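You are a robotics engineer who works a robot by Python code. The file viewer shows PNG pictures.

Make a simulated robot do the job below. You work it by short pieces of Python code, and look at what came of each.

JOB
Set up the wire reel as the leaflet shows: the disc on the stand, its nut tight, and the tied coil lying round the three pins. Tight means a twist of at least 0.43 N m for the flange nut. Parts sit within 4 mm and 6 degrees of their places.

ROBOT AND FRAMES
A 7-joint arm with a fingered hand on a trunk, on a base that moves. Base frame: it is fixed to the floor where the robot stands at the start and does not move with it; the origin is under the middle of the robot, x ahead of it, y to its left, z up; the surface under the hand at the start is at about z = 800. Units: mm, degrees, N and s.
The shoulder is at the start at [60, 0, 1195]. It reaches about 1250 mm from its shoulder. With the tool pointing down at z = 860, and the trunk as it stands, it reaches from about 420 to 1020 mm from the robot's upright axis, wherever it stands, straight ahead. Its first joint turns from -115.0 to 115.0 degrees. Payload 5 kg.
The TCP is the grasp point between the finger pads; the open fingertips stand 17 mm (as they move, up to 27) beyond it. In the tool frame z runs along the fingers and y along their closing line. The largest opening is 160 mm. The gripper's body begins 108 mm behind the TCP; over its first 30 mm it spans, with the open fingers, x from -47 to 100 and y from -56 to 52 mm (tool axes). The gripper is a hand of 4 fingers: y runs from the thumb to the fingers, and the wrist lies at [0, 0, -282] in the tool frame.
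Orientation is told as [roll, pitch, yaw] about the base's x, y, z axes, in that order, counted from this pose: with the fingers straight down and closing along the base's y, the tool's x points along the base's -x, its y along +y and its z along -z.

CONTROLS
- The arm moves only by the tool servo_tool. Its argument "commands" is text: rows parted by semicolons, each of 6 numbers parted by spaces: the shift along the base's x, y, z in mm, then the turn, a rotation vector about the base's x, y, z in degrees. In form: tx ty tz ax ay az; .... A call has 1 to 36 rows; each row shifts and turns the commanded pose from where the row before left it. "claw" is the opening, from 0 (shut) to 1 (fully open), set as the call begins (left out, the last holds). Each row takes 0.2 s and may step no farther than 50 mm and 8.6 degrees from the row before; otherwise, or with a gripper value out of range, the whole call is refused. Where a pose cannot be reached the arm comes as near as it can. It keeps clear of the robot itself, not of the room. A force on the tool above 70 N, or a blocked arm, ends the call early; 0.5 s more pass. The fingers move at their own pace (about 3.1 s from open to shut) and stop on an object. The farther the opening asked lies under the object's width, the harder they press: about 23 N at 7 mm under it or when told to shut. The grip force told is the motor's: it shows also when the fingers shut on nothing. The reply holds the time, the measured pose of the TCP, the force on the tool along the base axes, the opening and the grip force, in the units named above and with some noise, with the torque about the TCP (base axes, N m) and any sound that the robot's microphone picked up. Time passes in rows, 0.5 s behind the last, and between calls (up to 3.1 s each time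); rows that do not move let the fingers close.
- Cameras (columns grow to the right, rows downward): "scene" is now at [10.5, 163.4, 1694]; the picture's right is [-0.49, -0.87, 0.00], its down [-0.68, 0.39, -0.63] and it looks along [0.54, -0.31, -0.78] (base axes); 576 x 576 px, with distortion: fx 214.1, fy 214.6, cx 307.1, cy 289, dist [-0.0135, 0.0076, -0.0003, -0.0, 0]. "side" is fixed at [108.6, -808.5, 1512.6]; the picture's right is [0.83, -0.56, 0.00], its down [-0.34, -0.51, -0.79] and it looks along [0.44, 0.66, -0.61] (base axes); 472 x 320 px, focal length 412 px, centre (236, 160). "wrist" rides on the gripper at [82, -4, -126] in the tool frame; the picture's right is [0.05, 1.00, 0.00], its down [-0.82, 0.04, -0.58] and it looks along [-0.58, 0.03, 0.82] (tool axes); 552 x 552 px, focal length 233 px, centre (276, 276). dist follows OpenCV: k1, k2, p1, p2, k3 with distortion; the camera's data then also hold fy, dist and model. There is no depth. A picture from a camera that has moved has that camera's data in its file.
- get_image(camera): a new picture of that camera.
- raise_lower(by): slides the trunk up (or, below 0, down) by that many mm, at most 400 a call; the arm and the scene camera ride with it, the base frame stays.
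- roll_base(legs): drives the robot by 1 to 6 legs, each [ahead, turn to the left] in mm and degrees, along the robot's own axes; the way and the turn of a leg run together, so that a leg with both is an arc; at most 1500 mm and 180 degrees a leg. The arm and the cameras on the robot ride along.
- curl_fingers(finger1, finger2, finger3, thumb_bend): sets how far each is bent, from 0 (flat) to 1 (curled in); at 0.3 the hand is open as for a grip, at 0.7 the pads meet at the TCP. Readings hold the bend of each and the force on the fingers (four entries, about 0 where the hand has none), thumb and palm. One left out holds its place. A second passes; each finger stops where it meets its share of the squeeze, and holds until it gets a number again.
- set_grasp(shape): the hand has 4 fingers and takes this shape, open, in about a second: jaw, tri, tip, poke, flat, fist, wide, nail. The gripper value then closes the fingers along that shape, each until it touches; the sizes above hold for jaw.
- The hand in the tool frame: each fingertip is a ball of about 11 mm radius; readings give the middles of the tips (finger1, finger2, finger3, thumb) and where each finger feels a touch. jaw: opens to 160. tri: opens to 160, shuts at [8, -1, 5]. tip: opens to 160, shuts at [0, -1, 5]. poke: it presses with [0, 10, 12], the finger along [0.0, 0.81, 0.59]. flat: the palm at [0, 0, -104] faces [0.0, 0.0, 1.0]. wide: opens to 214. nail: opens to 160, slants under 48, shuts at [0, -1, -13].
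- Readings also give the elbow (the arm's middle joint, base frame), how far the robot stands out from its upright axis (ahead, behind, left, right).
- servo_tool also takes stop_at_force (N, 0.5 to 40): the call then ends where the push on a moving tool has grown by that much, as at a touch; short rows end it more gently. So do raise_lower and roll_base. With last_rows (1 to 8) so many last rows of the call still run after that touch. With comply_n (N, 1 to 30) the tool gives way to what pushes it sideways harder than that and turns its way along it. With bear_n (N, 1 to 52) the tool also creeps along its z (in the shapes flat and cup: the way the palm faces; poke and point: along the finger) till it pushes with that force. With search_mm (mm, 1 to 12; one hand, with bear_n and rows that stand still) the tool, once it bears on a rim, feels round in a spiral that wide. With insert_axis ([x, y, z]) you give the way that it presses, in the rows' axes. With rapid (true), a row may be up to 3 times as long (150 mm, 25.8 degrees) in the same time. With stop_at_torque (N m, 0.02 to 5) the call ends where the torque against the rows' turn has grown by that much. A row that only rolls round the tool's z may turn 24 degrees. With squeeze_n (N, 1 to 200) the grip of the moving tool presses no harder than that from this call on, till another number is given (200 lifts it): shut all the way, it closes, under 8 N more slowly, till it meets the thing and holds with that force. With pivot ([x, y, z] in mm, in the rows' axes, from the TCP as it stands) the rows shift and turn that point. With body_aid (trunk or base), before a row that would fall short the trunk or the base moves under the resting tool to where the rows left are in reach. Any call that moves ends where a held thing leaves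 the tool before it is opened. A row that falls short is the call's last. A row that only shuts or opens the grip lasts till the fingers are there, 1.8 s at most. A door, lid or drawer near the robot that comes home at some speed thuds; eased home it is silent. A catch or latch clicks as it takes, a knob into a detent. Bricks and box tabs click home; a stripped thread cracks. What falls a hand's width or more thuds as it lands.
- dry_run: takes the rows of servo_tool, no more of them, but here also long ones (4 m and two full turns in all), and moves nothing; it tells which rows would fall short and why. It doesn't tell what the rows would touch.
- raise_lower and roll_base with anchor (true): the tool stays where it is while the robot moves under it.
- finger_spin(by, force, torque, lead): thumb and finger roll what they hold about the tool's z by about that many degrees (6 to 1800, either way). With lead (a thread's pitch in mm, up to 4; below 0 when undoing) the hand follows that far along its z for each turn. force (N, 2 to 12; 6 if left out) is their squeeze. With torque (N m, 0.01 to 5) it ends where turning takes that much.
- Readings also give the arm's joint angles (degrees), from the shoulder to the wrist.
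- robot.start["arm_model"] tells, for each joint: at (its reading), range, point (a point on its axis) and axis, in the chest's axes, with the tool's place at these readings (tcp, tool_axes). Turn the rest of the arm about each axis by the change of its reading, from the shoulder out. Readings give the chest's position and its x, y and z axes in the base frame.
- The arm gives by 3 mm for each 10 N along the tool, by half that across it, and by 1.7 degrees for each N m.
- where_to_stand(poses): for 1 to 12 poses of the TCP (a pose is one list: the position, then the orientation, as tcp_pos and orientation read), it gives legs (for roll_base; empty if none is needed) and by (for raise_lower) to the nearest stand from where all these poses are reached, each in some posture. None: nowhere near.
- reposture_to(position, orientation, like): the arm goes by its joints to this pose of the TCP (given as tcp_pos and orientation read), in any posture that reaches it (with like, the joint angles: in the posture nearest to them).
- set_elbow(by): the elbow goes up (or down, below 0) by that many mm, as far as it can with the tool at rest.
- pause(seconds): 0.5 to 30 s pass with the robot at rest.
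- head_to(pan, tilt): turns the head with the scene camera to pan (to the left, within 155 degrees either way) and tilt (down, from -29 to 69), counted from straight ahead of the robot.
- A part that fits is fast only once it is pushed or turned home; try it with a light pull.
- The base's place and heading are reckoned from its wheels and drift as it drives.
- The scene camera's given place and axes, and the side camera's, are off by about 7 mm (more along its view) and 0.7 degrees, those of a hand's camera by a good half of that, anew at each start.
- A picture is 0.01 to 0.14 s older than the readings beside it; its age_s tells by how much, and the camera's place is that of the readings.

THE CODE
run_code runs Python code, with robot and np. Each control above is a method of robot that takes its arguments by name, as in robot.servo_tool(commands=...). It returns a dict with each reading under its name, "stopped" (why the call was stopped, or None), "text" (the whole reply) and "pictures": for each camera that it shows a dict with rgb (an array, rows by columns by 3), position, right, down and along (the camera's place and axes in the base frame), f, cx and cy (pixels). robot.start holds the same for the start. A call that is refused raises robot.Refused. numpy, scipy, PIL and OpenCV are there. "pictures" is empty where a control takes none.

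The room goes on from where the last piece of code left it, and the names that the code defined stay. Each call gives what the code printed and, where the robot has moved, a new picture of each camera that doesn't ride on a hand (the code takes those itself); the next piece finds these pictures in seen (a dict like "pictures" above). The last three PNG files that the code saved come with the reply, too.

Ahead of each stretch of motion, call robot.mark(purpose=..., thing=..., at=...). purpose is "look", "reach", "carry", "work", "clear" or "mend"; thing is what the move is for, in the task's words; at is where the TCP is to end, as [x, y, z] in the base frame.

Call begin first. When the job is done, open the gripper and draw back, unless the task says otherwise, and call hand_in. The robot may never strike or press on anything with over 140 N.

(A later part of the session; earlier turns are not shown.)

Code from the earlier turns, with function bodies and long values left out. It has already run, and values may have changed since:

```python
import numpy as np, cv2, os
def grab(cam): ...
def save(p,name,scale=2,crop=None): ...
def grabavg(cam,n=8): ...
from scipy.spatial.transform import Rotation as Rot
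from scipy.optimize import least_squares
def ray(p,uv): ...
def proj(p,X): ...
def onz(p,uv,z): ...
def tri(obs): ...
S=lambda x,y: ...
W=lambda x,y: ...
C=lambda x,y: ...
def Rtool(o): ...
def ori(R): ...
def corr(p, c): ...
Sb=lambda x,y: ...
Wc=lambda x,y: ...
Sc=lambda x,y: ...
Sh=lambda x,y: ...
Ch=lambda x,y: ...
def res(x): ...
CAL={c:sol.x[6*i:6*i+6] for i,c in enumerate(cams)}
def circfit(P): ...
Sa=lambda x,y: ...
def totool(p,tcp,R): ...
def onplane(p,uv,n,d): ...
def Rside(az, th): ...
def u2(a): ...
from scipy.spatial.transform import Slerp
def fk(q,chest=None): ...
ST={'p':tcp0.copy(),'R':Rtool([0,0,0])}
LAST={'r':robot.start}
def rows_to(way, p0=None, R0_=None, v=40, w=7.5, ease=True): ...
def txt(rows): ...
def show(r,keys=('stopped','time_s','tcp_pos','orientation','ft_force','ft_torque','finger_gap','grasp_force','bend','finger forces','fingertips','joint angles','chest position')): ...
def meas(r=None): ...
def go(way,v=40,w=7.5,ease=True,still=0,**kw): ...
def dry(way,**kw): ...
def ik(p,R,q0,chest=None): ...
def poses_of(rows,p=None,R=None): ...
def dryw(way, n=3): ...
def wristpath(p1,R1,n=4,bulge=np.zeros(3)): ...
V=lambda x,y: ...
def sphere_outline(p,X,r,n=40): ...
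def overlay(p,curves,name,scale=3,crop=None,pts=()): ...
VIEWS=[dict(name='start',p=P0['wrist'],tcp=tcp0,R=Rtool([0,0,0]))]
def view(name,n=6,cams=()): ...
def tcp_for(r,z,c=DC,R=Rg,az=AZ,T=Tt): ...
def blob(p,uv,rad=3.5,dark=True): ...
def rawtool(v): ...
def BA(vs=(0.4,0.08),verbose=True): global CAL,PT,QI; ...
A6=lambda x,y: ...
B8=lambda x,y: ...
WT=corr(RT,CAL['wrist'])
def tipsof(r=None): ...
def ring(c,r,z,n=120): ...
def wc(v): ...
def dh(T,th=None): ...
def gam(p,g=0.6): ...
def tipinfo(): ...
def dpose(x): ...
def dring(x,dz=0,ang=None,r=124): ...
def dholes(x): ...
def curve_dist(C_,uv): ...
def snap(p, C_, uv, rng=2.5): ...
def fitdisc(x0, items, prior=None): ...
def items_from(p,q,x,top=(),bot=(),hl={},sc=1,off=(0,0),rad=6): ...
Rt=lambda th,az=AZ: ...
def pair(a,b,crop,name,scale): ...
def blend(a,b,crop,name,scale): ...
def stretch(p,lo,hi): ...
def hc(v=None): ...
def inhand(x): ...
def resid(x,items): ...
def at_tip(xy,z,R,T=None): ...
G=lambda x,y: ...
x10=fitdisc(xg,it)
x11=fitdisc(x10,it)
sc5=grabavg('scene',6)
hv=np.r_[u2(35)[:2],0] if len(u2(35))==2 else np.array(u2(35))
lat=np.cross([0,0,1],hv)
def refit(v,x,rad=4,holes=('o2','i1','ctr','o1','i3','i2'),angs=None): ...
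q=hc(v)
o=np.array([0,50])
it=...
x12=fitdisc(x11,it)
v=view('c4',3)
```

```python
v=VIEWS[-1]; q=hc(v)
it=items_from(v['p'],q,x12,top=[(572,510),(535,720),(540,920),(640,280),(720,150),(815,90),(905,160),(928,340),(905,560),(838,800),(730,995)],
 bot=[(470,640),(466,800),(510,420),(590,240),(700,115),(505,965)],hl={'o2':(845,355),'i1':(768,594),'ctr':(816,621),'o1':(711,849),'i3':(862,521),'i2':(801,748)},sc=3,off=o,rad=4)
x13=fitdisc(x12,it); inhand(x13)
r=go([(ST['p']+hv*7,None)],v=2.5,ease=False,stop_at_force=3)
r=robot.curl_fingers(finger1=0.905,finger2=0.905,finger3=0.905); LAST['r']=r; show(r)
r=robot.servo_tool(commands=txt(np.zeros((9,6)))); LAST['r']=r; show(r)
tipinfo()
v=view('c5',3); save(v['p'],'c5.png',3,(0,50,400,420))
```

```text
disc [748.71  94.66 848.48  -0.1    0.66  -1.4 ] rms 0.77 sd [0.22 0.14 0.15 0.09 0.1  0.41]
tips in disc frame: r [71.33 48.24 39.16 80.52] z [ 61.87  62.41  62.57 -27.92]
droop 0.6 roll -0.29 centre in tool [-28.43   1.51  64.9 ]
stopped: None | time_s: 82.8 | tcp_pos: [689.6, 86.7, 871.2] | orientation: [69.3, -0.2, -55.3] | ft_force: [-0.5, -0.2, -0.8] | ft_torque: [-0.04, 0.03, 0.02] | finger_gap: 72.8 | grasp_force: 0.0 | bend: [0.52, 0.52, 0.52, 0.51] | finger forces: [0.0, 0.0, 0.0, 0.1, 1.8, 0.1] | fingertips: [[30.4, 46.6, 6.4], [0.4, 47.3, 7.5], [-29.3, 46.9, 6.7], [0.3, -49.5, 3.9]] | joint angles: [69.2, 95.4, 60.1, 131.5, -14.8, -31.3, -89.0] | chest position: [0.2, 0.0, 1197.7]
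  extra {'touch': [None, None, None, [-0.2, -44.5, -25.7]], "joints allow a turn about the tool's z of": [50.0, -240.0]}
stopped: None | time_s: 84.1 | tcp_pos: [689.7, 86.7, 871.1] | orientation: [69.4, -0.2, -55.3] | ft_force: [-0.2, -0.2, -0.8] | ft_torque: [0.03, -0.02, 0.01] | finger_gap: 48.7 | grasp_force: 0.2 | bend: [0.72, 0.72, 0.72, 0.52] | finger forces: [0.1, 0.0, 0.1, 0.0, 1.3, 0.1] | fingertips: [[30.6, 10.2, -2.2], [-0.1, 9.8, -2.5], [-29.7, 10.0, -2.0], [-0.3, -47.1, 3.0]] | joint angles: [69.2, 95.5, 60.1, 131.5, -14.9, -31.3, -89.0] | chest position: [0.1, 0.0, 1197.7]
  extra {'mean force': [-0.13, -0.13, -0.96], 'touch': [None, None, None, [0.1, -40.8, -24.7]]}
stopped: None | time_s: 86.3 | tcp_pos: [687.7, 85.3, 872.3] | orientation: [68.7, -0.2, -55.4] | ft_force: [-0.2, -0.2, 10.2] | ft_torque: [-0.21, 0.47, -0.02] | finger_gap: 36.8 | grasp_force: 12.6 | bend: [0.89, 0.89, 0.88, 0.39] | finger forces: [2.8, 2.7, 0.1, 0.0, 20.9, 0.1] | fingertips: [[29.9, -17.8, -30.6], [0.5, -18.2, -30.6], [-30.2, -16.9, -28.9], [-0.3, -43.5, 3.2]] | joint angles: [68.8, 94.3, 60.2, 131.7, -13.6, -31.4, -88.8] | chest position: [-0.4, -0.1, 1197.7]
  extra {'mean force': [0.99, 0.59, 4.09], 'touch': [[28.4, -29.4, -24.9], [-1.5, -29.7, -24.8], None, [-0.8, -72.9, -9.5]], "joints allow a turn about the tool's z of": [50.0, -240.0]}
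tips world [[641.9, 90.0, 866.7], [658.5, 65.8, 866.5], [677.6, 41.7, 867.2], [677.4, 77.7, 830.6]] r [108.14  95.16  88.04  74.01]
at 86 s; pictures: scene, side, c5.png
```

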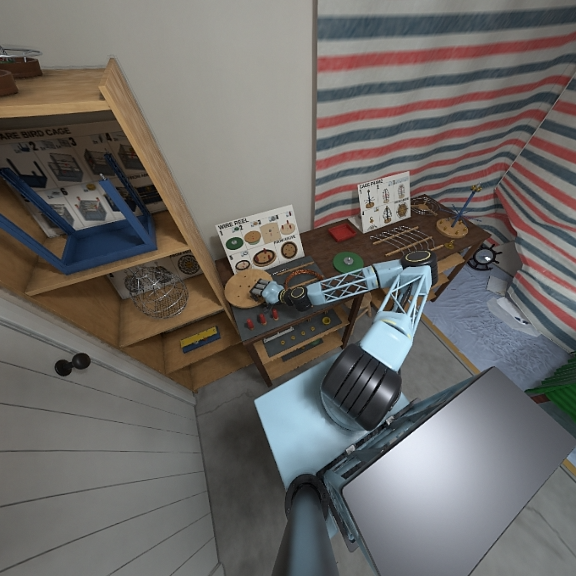

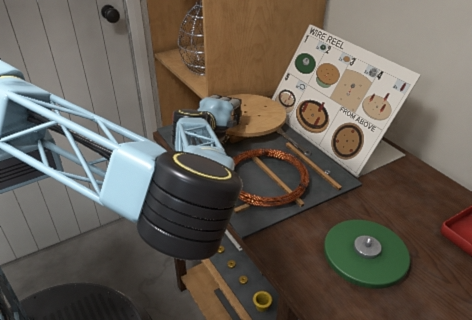

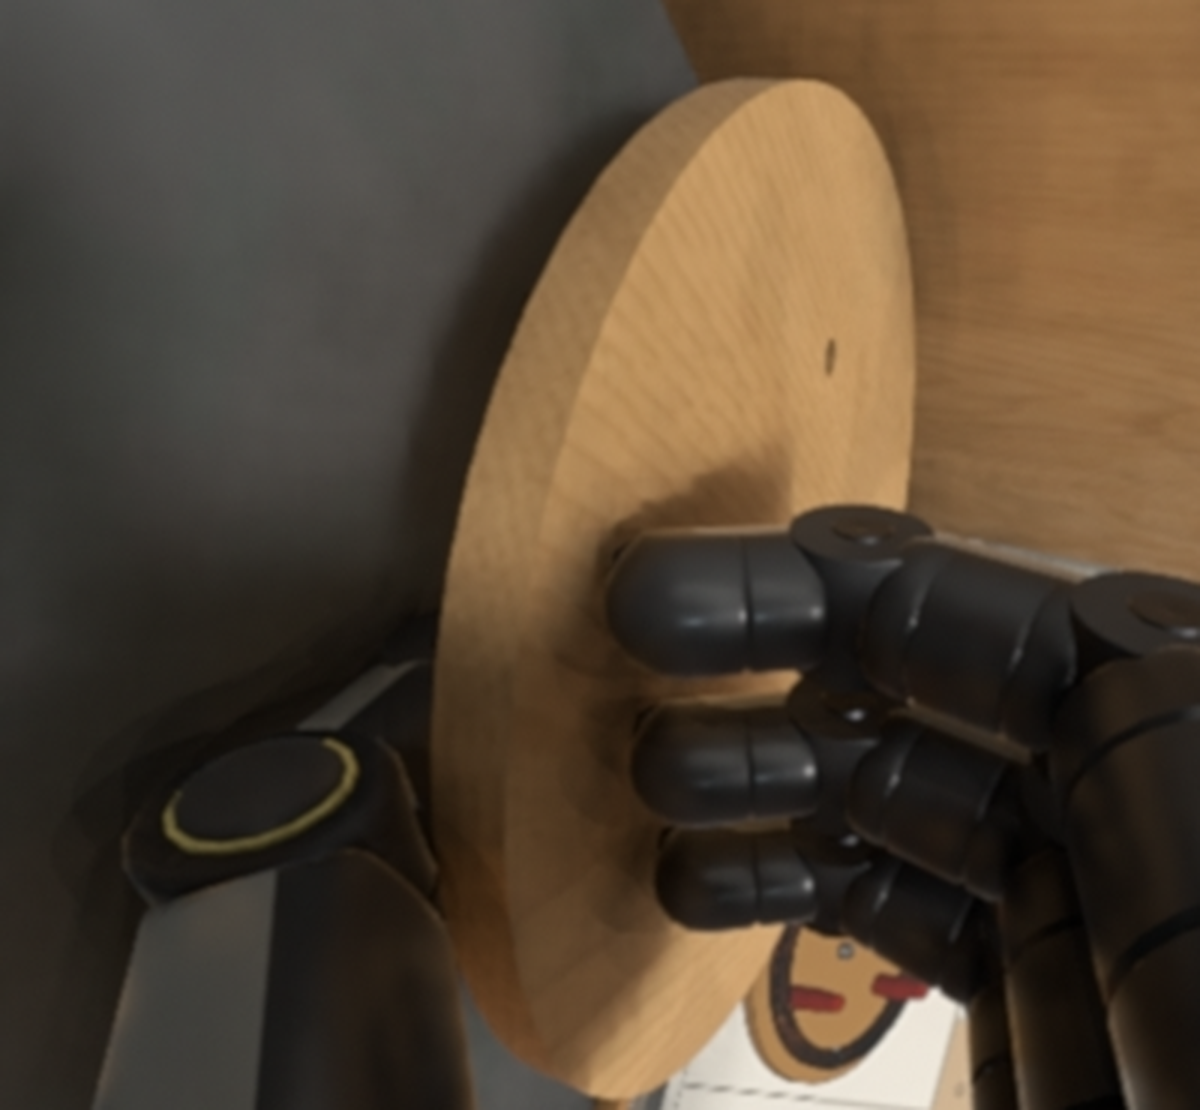

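```python
Tk=np.array([0,-45,3.5])
tip0=ST['p']+ST['R']@Tk; print(tip0)
R14=Rt(14,35)
p1=at_tip(tip0[:2]-hv[:2]*5,tip0[2]+19,R14,Tk); print(p1, (p1+R14@WT['position']))
robot.mark(purpose='carry',thing='disc',at=[665.,-477.,880.])
r=go([(ST['p']+[0,0,5],None),(p1,R14)],v=4,w=1.5,still=2)
tipinfo()
v=view('c6',3); save(v['p'],'c6.png',3,(0,50,400,450))
```

```text
[679.48  78.22 826.67]
[681.52  79.65 890.18] [541.49  79.26 918.32]
stopped: None | time_s: 88.5 | tcp_pos: [680.2, 80.0, 892.2] | orientation: [76.1, 0.2, -55.0] | ft_force: [-0.2, 0.0, -3.4] | ft_torque: [-0.02, 0.15, -0.02] | finger_gap: 41.7 | grasp_force: 5.7 | bend: [0.92, 0.91, 0.9, 0.38] | finger forces: [3.2, 1.1, 0.1, 0.1, 7.1, 0.0] | fingertips: [[29.5, -24.2, -35.3], [0.0, -23.6, -32.4], [-29.8, -21.1, -29.8], [0.1, -53.1, 2.8]] | joint angles: [74.7, 101.3, 61.2, 132.2, -22.6, -27.8, -88.8] | chest position: [0.3, 0.0, 1197.7]
  extra {'mean force': [0.19, -0.24, -2.46], 'touch': [[24.9, -34.4, -29.4], [-6.0, -34.2, -25.5], None, [-0.3, -42.3, 2.0]], "joints allow a turn about the tool's z of": [30.0, -220.0]}
tips world [[630.4, 81.2, 877.3], [649.8, 58.8, 877.1], [669.4, 36.1, 878.8], [671.8, 74.5, 840.0]] r [120.11 105.58  97.95  80.13]
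at 89 s; pictures: scene, side, c6.png
```

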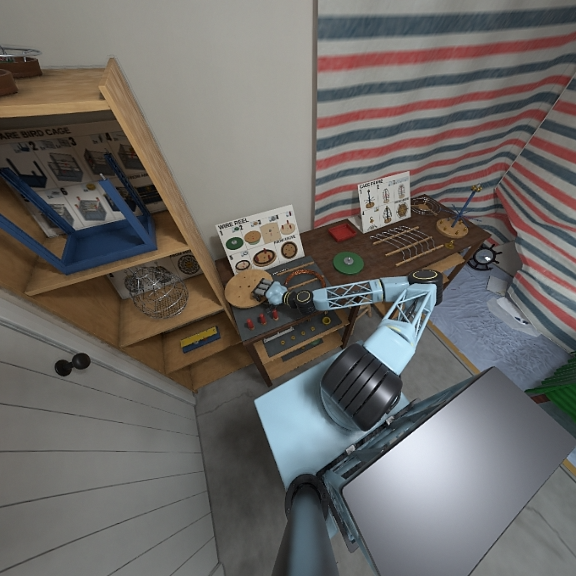

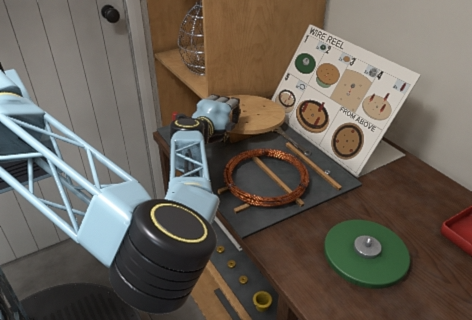

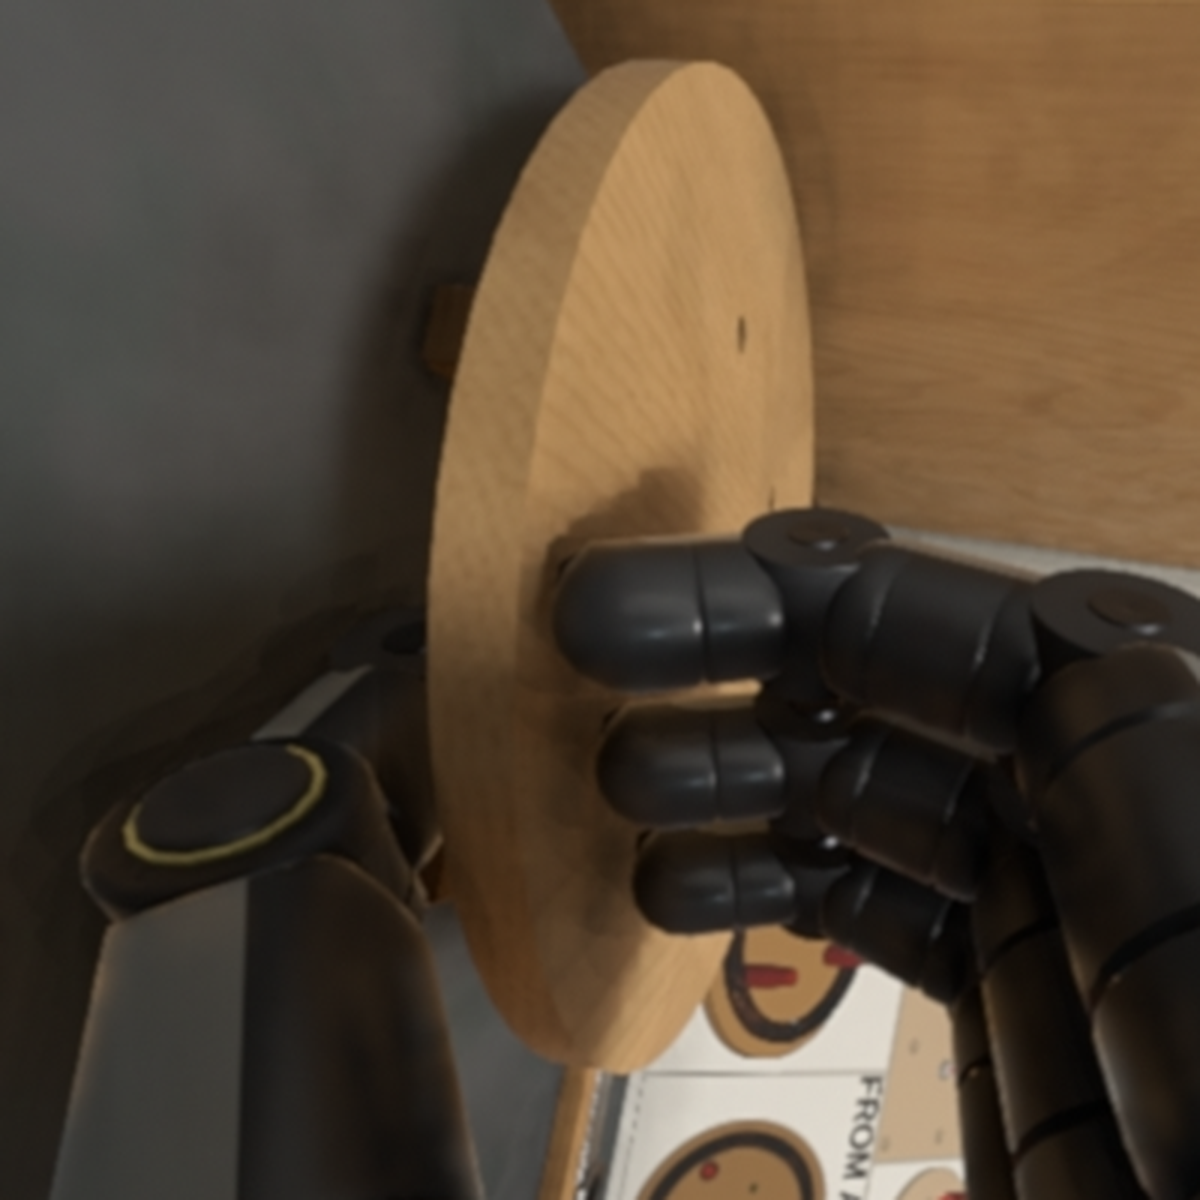

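```python
v=VIEWS[-1]; q=hc(v)
xg=x13+[-3,-2,5,-4,5,0]
it=items_from(v['p'],q,xg,top=[(535,440),(575,240),(625,115),(705,62),(775,130),(806,260),(814,430),(700,975),(660,1045)],
 bot=[(429,620),(437,800),(445,420),(490,250),(570,105),(490,1000)],hl={'o2':(742,333)},sc=3,off=o,rad=4) if False else None
def manual(v,top,bot,hl,sc,off):
    q=hc(v); it=[]
    for k,L in(('top',top),('bot',bot)):
        for u in L: it.append((q,k,np.array(u)/sc+off,0.6))
    for k,u in hl.items(): it.append((q,k,blob(v['p'],np.array(u)/sc+off,4),0.4))
    return it
it=manual(v,[(535,440),(575,240),(625,115),(705,62),(775,130),(806,260),(814,430),(700,975),(660,1045)],[(429,620),(437,800),(445,420),(490,250),(570,105),(490,1000)],{'o2':(742,333)},3,o)
x14=fitdisc(xg,it); inhand(x14)
overlay(v['p'],[proj(q,dring(x14)),proj(q,dring(x14,-12))],'o.png',2.5,(0,50,400,450),[proj(q,h) for h in dholes(x14).values()])
```

```text
disc [744.63  94.44 855.29  -2.86   3.91   2.25] rms 1.76 sd [0.4  0.29 0.34 0.16 0.22 1.12]
tips in disc frame: r [116.28 102.8   96.81  74.06] z [ 13.49  13.47  15.37 -21.21]
droop 4.84 roll 0.1 centre in tool [-25.26 -21.08  68.12]
at 89 s; pictures: o.png
```

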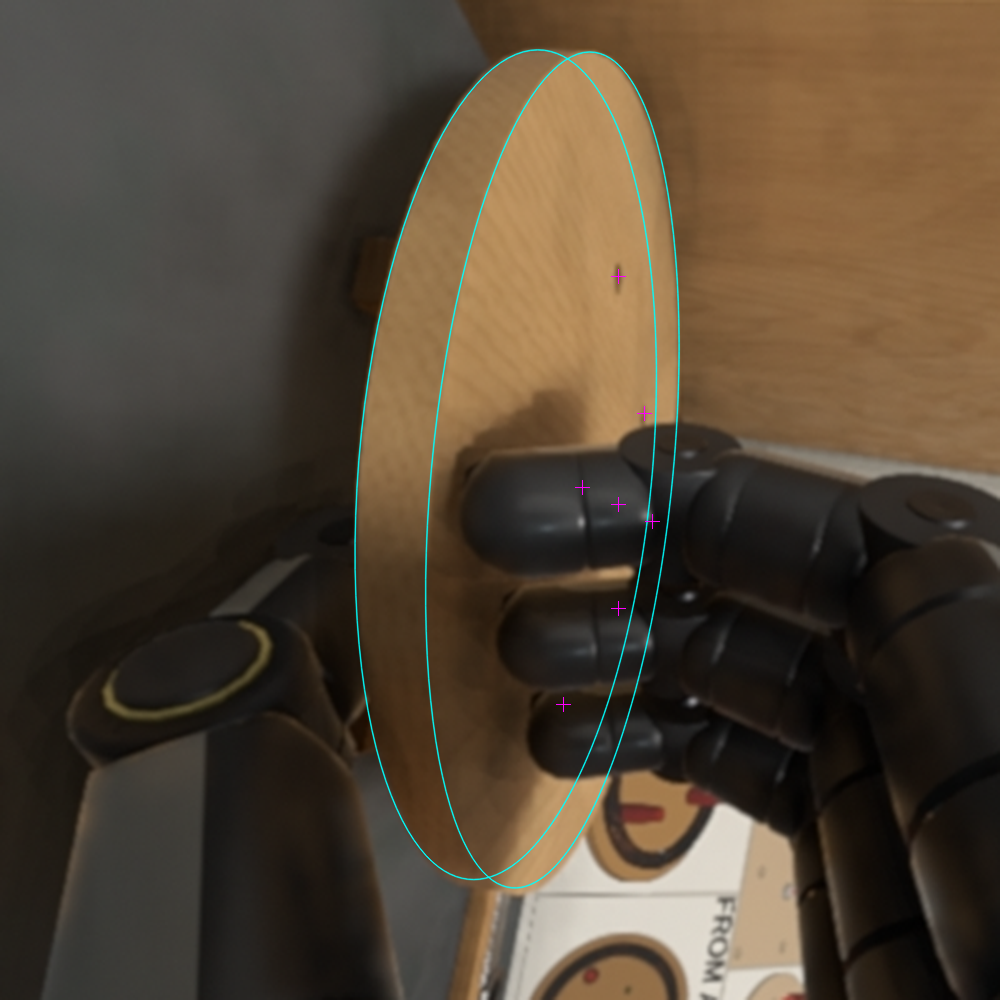

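```python
Tk=np.array([0,-53,3.])
tip0=ST['p']+ST['R']@Tk; print(tip0)
R5=Rt(5,35)
p1=at_tip(tip0[:2]-hv[:2]*8,tip0[2]+32,R5,Tk); print(p1, (p1+R5@WT['position']))
print(dryw([(p1,R5)]))
r=go([(p1,R5)],v=5,w=1.5,still=3)
tipinfo()
v=view('c7',3); save(v['p'],'c7.png',2.5,(0,30,450,480))
```

```text
[673.4   73.97 838.03]
[668.18  70.31 923.09] [525.71  68.21 932.91]
every row is in reach
fingertips at the last pose, as now bent (base frame): [[620.0, 73.0, 903.0], [640.0, 51.0, 904.0], [659.0, 27.0, 906.0], [666.0, 69.0, 871.0]]
{'stopped': None, 'text': 'every row is in reach\nfingertips at the last pose, as now bent (base frame): [[620.0, 73.0, 903.0], [640.0, 51.0, 904.0], [659.0, 27.0, 906.0], [666.0, 69.0, 871.0]]', 'every row is in reach': '', 'fingertips at the last pose, as now bent (base frame)': [[620.0, 73.0, 903.0], [640.0, 51.0, 904.0], [659.0, 27.0, 906.0], [666.0, 69.0, 871.0]], 'pictures': {}}
stopped: None | time_s: 91.0 | tcp_pos: [665.6, 70.2, 923.9] | orientation: [85.1, 0.0, -54.7] | ft_force: [-0.3, -0.6, -3.8] | ft_torque: [-0.09, 0.24, -0.02] | finger_gap: 41.3 | grasp_force: 9.4 | bend: [0.88, 0.91, 0.91, 0.38] | finger forces: [0.9, 6.2, 0.2, 0.1, 10.6, 0.1] | fingertips: [[29.9, -19.5, -27.7], [0.1, -22.1, -32.2], [-30.7, -24.1, -33.2], [0.6, -54.9, 3.5]] | joint angles: [82.1, 108.5, 61.9, 133.2, -35.2, -22.2, -85.3] | chest position: [0.2, 0.0, 1197.6]
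  extra {'mean force': [-0.25, -0.01, -3.61], 'touch': [[37.0, -30.2, -21.1], [5.9, -32.9, -26.5], None, [-0.5, -44.4, 3.1]], "joints allow a turn about the tool's z of": [0.0, -180.0]}
tips world [[624.4, 77.7, 906.8], [637.8, 50.7, 904.6], [654.7, 24.8, 902.7], [664.3, 70.0, 868.9]] r [126.41 119.52 116.5   88.5 ]
at 91 s; pictures: scene, side, c7.png
```

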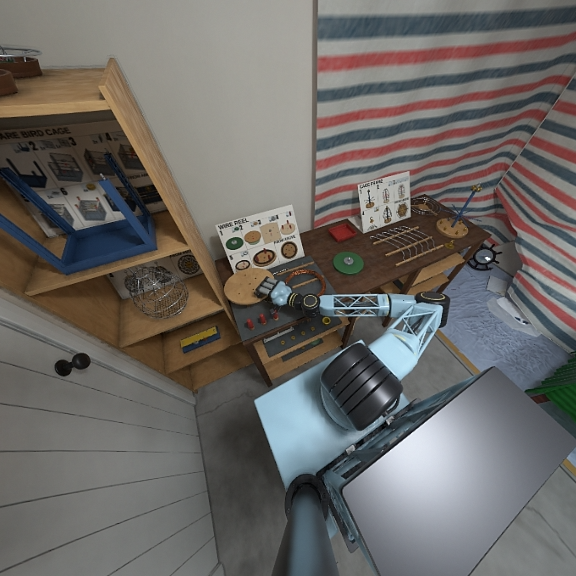

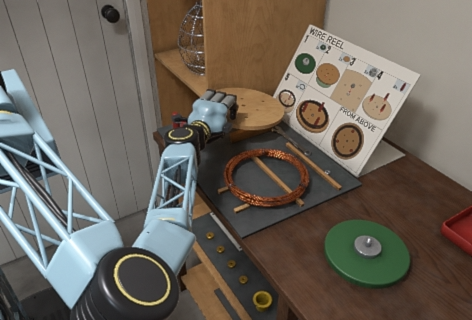

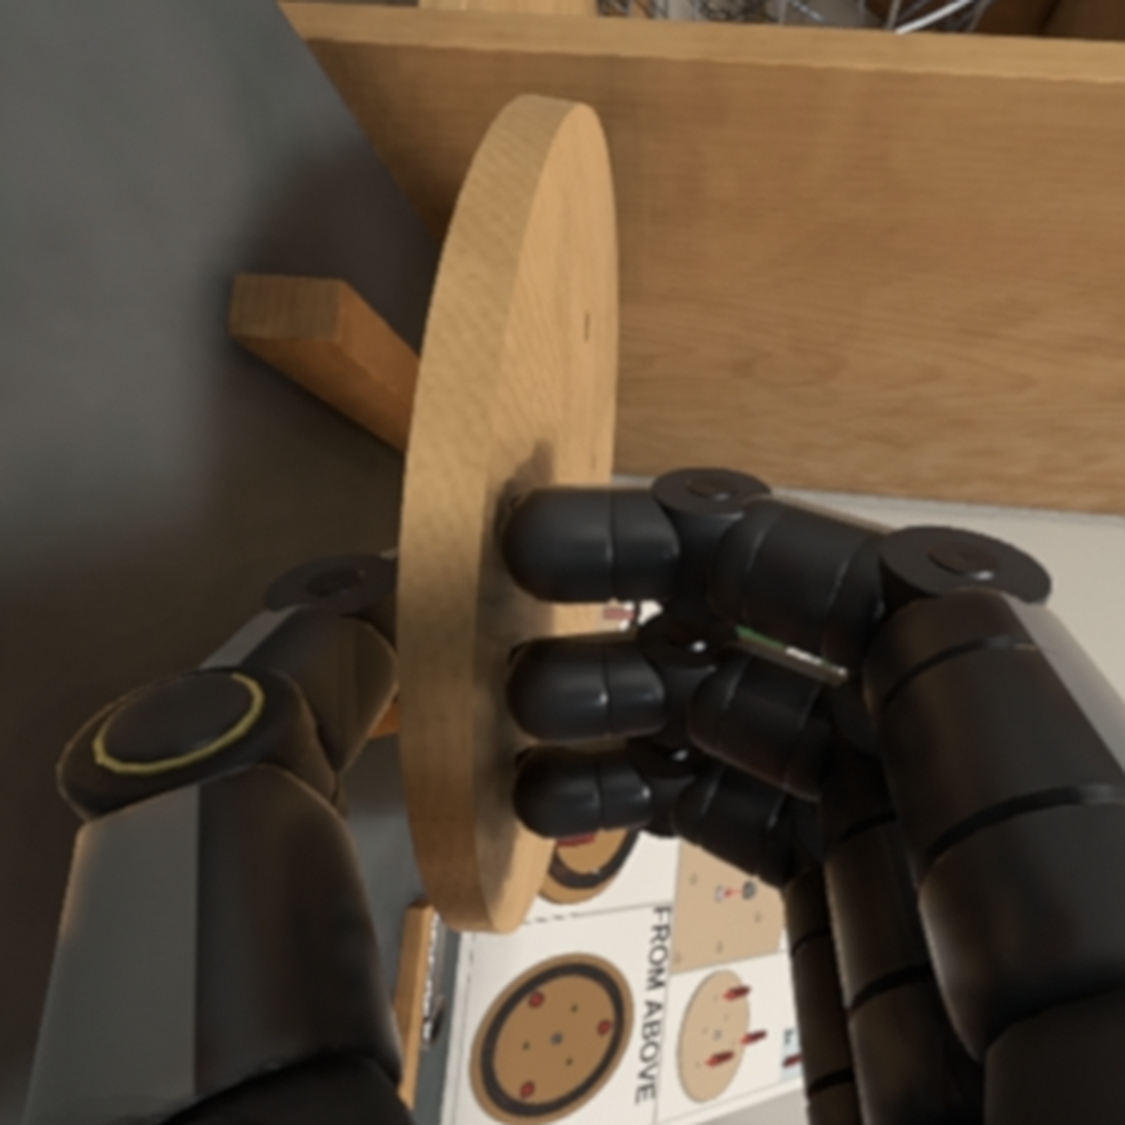

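```python
v=VIEWS[-1]; q=hc(v)
o2_=np.array([0,30])
xg=np.array([733,90,885,3,3,2.])
it=manual(v,[(474,640),(484,480),(510,260),(545,145),(580,103),(605,135),(617,260),(614,420),(476,810),(490,910),(530,895)],
 [(398,620),(405,480),(430,290),(470,165),(510,108),(405,760),(425,885)],{'o2':(587,326)},2.5,o2_)
x15=fitdisc(xg,it); inhand(x15)
overlay(v['p'],[proj(q,dring(x15)),proj(q,dring(x15,-12))],'o.png',2.5,(0,30,450,480),[proj(q,h) for h in dholes(x15).values()])
sd=grabavg('side',10); sn=grabavg('scene',10)
save(sd,'sd.png',8,(310,205,430,300)); save(sn,'sn.png',14,(325,240,375,285))
```

```text
disc [735.99  89.34 881.53   0.87   6.67   2.43] rms 1.72 sd [0.42 0.05 0.4  0.17 0.21 2.43]
tips in disc frame: r [114.32 107.34 105.19  72.49] z [ 12.36  12.13  12.59 -20.57]
droop 4.93 roll -4.56 centre in tool [-25.06 -36.36  71.88]
at 91 s; pictures: o.png, sd.png, sn.png
```

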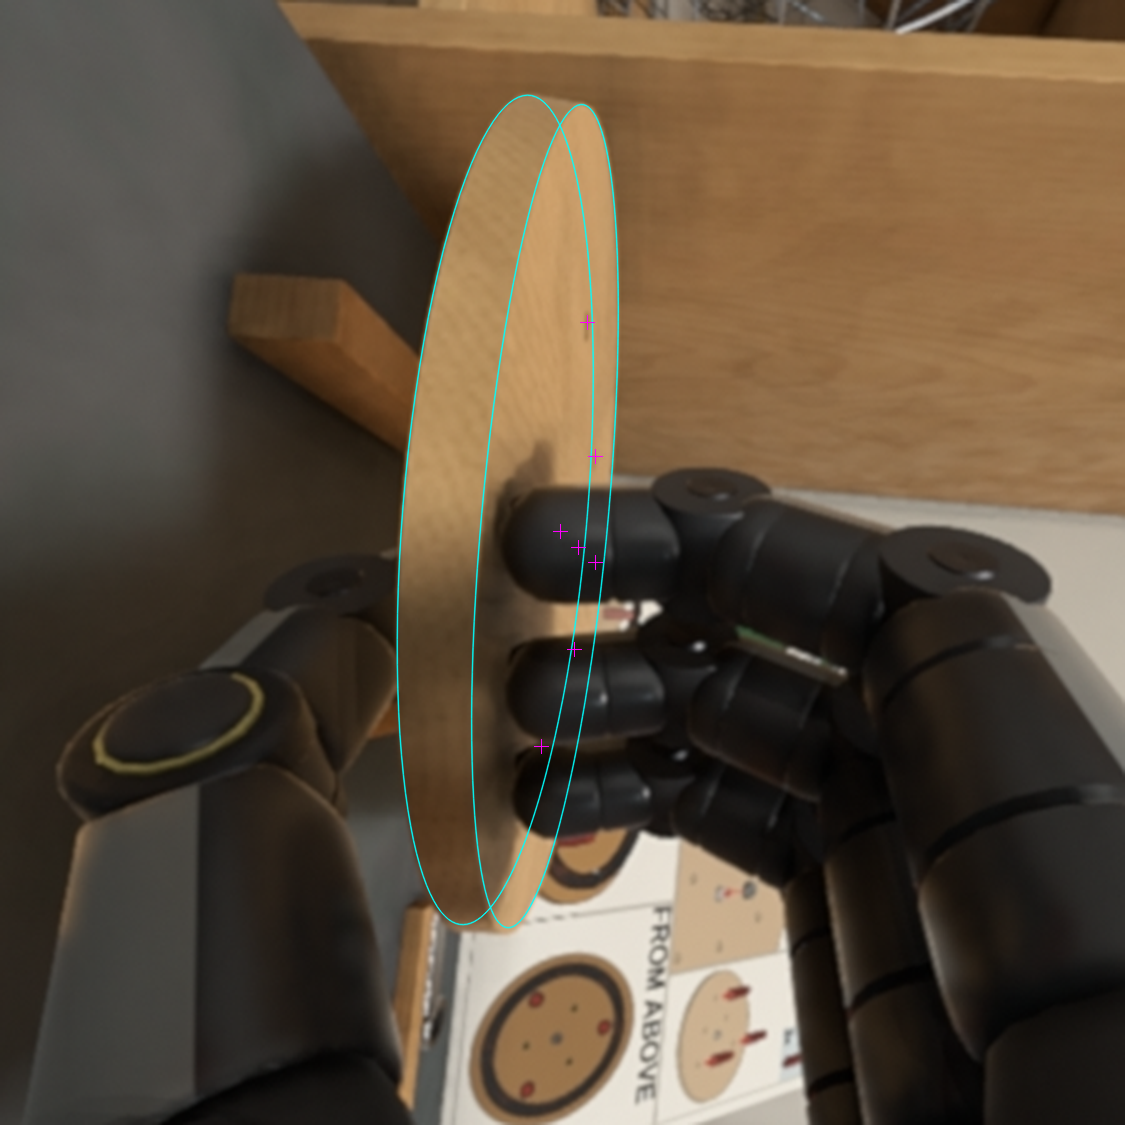

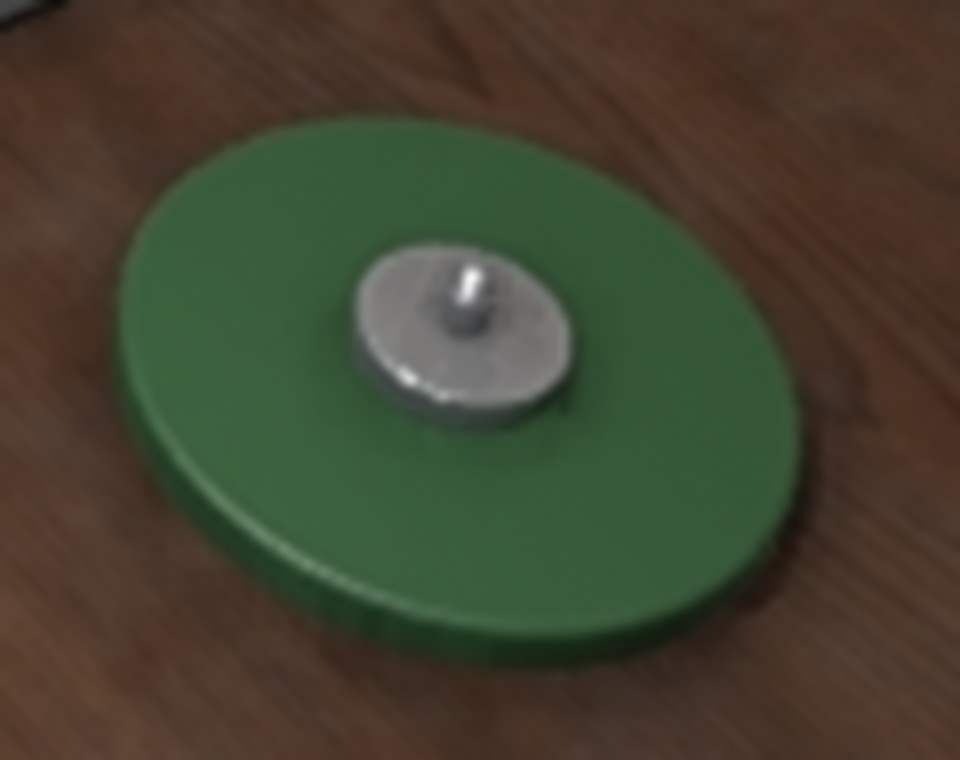

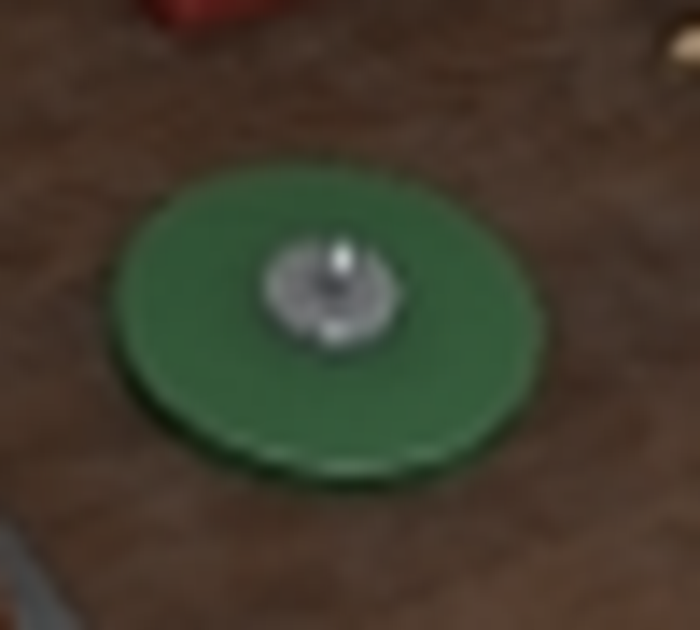

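```python
qs=corr(sd,CAL['side']); qn=corr(sn,CAL['scene'])
def circ(c,r,n=181):
    a=np.linspace(0,2*np.pi,n); return np.array(c)+np.c_[r*np.cos(a),r*np.sin(a),0*a]
gS=np.array([(118,310),(160,195),(260,130),(380,117),(520,148),(660,222),(765,320),(802,420),(765,545),(660,612),(540,633),(400,612),(260,535),(160,425)])/8+(310,205)
hS=np.array([(357,305),(380,260),(440,243),(510,260),(560,300),(572,345),(545,392),(485,407),(420,392),(372,350)])/8+(310,205)
gN=np.array([(113,305),(160,205),(300,162),(430,195),(520,265),(545,335),(480,435),(350,476),(230,450),(140,380)])/14+(325,240)
hN=np.array([(262,290),(285,248),(330,238),(385,260),(402,295),(385,330),(338,347),(285,330)])/14+(325,240)
def f(x):
    r=[]
    for q,U,z,R,s in((qs,gS,x[2],x[3],.3),(qs,hS,x[4],x[5],.3),(qn,gN,x[2],x[3],.3),(qn,hN,x[4],x[5],.4)):
        Cv=proj(q,circ([x[0],x[1],z],R)); r+=[curve_dist(Cv,u)/s for u in U]
    return np.array(r)
s=least_squares(f,[666,-476,820,87.5,834,27.6]); print(s.x, np.sqrt(np.mean(s.fun**2)))
STD=s.x.copy()
# thumb joints in the tool frame
qt=dict(WT)
for nm,u in(('mid',(178,725)),('kn',(335,582))):
    for xs in (12,14):
        d=ray(qt,np.array(u)/2.5+o2_); P=qt['position']+d*(xs-qt['position'][0])/d[0]; t,R=meas(); c,Rd=dpose(x15); L=(t+R@(P*[0,1,1])-c)@Rd; print(nm,xs,P,'disc r',np.linalg.norm(L[:2]),'z',L[2])
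```

```text
[ 671.56 -476.53  816.     89.1   829.07   28.55] 1.2288734154100396
mid 12 [ 12.   -74.05 -56.23] disc r 129.94948311631103 z -39.66519826008246
mid 14 [ 14.   -71.89 -58.06] disc r 131.780570036427 z -37.509875515667794
kn 12 [ 12.   -70.95 -15.22] disc r 89.86691370473771 z -36.5422480516788
kn 14 [ 14.   -68.88 -18.26] disc r 92.84960490375389 z -34.47878694899898
at 91 s; pictures: none, as the robot has not moved
```

```python
t,R=meas(); c,Rd=dpose(x15)
IH=dict(c=R.T@(c-t), R=R.T@Rd)
def hand_for(center,az,droop,IH=IH,tip=np.array([0,-55,3.])):
    # tool pose that holds the disc's top centre at 'center', drooping away from the thumb
    n=IH['R'][:,2]; d=IH['c']-tip; d-=n*(d@n); d/=np.linalg.norm(d)
    A=np.stack([d,np.cross(n,d),n],1)
    a=np.radians(az); dr=np.radians(droop)
    dw=np.array([np.cos(a)*np.cos(dr),np.sin(a)*np.cos(dr),-np.sin(dr)]); nw=np.array([np.cos(a)*np.sin(dr),np.sin(a)*np.sin(dr),np.cos(dr)])
    Rw=np.stack([dw,np.cross(nw,dw),nw],1)@A.T
    return np.array(center)-Rw@IH['c'],Rw
for azd in (-15,-25,-35):
    pA,RA=hand_for([671.5,-476.5,829+12+115],azd,3); print(azd,pA,ori(RA))
    pB,RB=hand_for([671.5,-476.5,829+12+15],azd,5)
    Rm=Slerp([0,1],Rot.from_matrix([ST['R'],RA]))
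    way=[(ST['p']+[-12,-35,25],Rm(0.12).as_matrix()),(np.array([630,-200,975]),Rm(0.55).as_matrix()),(pA,RA),(pB,RB)]
    dryw(way)
```

```text
-15 [ 599.72 -454.    994.18] [ 87.2   -3.59 -85.96]
every row is in reach
fingertips at the last pose, as now bent (base frame): [[568.0, -428.0, 878.0], [566.0, -458.0, 878.0], [567.0, -488.0, 877.0], [599.0, -457.0, 842.0]]
-25 [ 604.72 -441.88  994.18] [ 87.2   -3.59 -95.96]
every row is in reach
fingertips at the last pose, as now bent (base frame): [[578.0, -411.0, 878.0], [571.0, -440.0, 878.0], [567.0, -470.0, 877.0], [603.0, -445.0, 842.0]]
-35 [ 611.74 -430.81  994.18] [  87.2    -3.59 -105.96]
every row is in reach
fingertips at the last pose, as now bent (base frame): [[591.0, -396.0, 878.0], [579.0, -424.0, 878.0], [570.0, -452.0, 877.0], [610.0, -434.0, 842.0]]
at 91 s; pictures: scene, side
```

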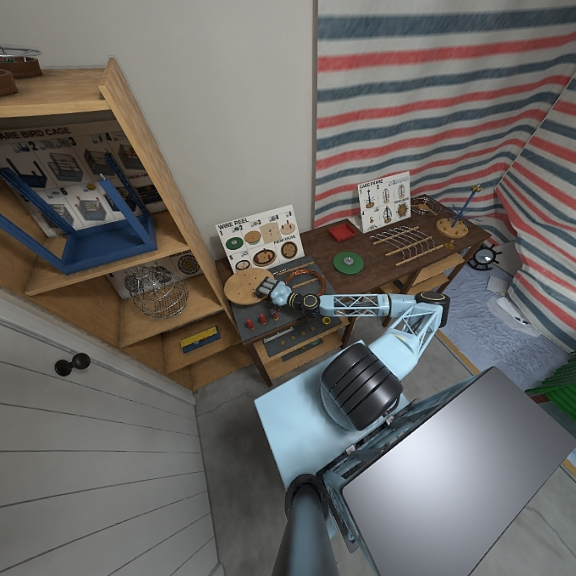

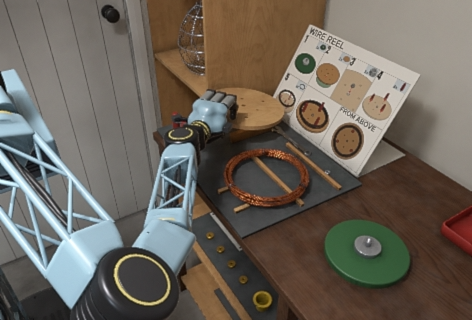

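```python
pA,RA=hand_for([671.5,-476.5,829+12+110],-15,3)
Rm=Slerp([0,1],Rot.from_matrix([ST['R'],RA]))
# the roll is taken out early
def lvl(azd,dr): return hand_for([0,0,0],azd,dr)[1]
way=[(ST['p']+[-12,-35,24],lvl(13,4)),(np.array([630,-200,972]),lvl(0,3)),(pA,RA)]
rows,_,_=rows_to(way,v=22,w=2.5); print(len(rows)); print(rows.round(1)[:6])
robot.mark(purpose='carry',thing='disc',at=[float(a) for a in pA+[0,0,-95]])
r=go(way,v=22,w=2.5,still=3)
v=view('d1',5,['side','scene']); save(v['p'],'d1.png',2)
```

```text
26
[[ -3.   -7.5   6.3  -0.5  -0.6  -0.6]
 [ -5.5 -14.5  11.6  -0.9  -1.2  -1.2]
 [ -4.6 -18.4   7.3  -0.7  -1.   -1.4]
 [ -3.4 -19.6   4.    0.   -0.1  -1.2]
 [ -3.  -20.4   3.4   0.   -0.1  -1.2]
 [ -2.6 -21.1   2.8   0.   -0.1  -1.2]]
stopped: None | time_s: 99.4 | tcp_pos: [597.7, -454.1, 991.3] | orientation: [87.5, -3.5, -85.9] | ft_force: [-0.6, 0.9, -3.0] | ft_torque: [0.07, 0.26, 0.02] | finger_gap: 41.8 | grasp_force: 9.2 | bend: [0.9, 0.91, 0.91, 0.37] | finger forces: [2.6, 2.4, 2.0, 0.0, 10.6, 0.0] | fingertips: [[29.8, -21.4, -29.2], [-0.2, -20.9, -33.0], [-29.6, -21.8, -32.7], [-0.2, -55.9, 3.2]] | joint angles: [88.0, 60.6, 30.6, 117.5, -76.6, -60.7, -4.5] | chest position: [-0.2, 0.0, 1197.6]
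  extra {'mean force': [0.08, -0.35, -3.17], 'touch': [[35.5, -32.7, -23.4], [5.5, -32.3, -28.1], [-24.3, -32.7, -27.6], [0.2, -47.0, 4.5]], "joints allow a turn about the tool's z of": [180.0, -170.0]}
at 99 s; pictures: scene, side, d1.png
```

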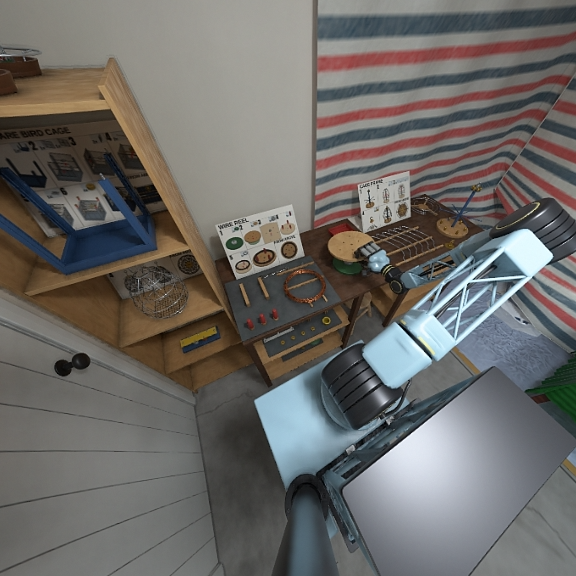

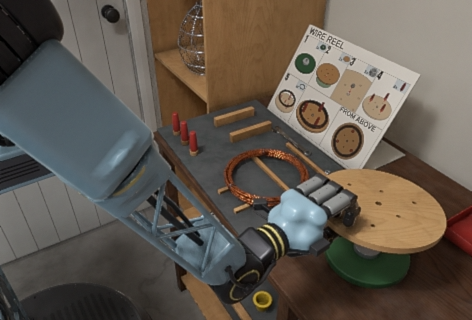

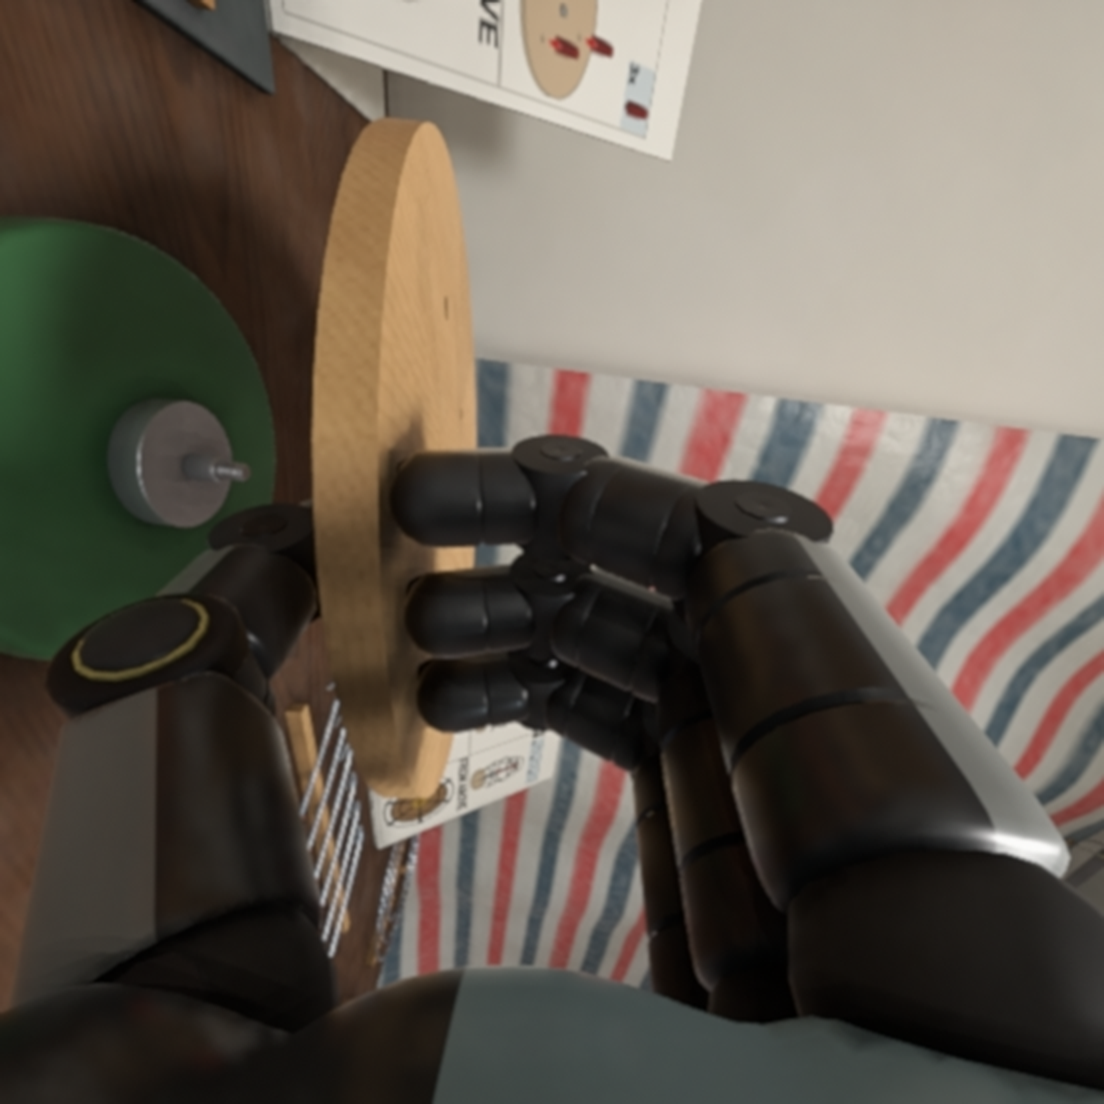

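```python
v=VIEWS[-1]
save(gam(v['p'],0.7) if False else v['p'],'a.png',10,(40,180,150,290))
save(v['side'],'b.png',7,(310,160,460,295))
save(v['p'],'c.png',3,(100,40,300,420))
```

```text
at 99 s; pictures: a.png, b.png, c.png
```

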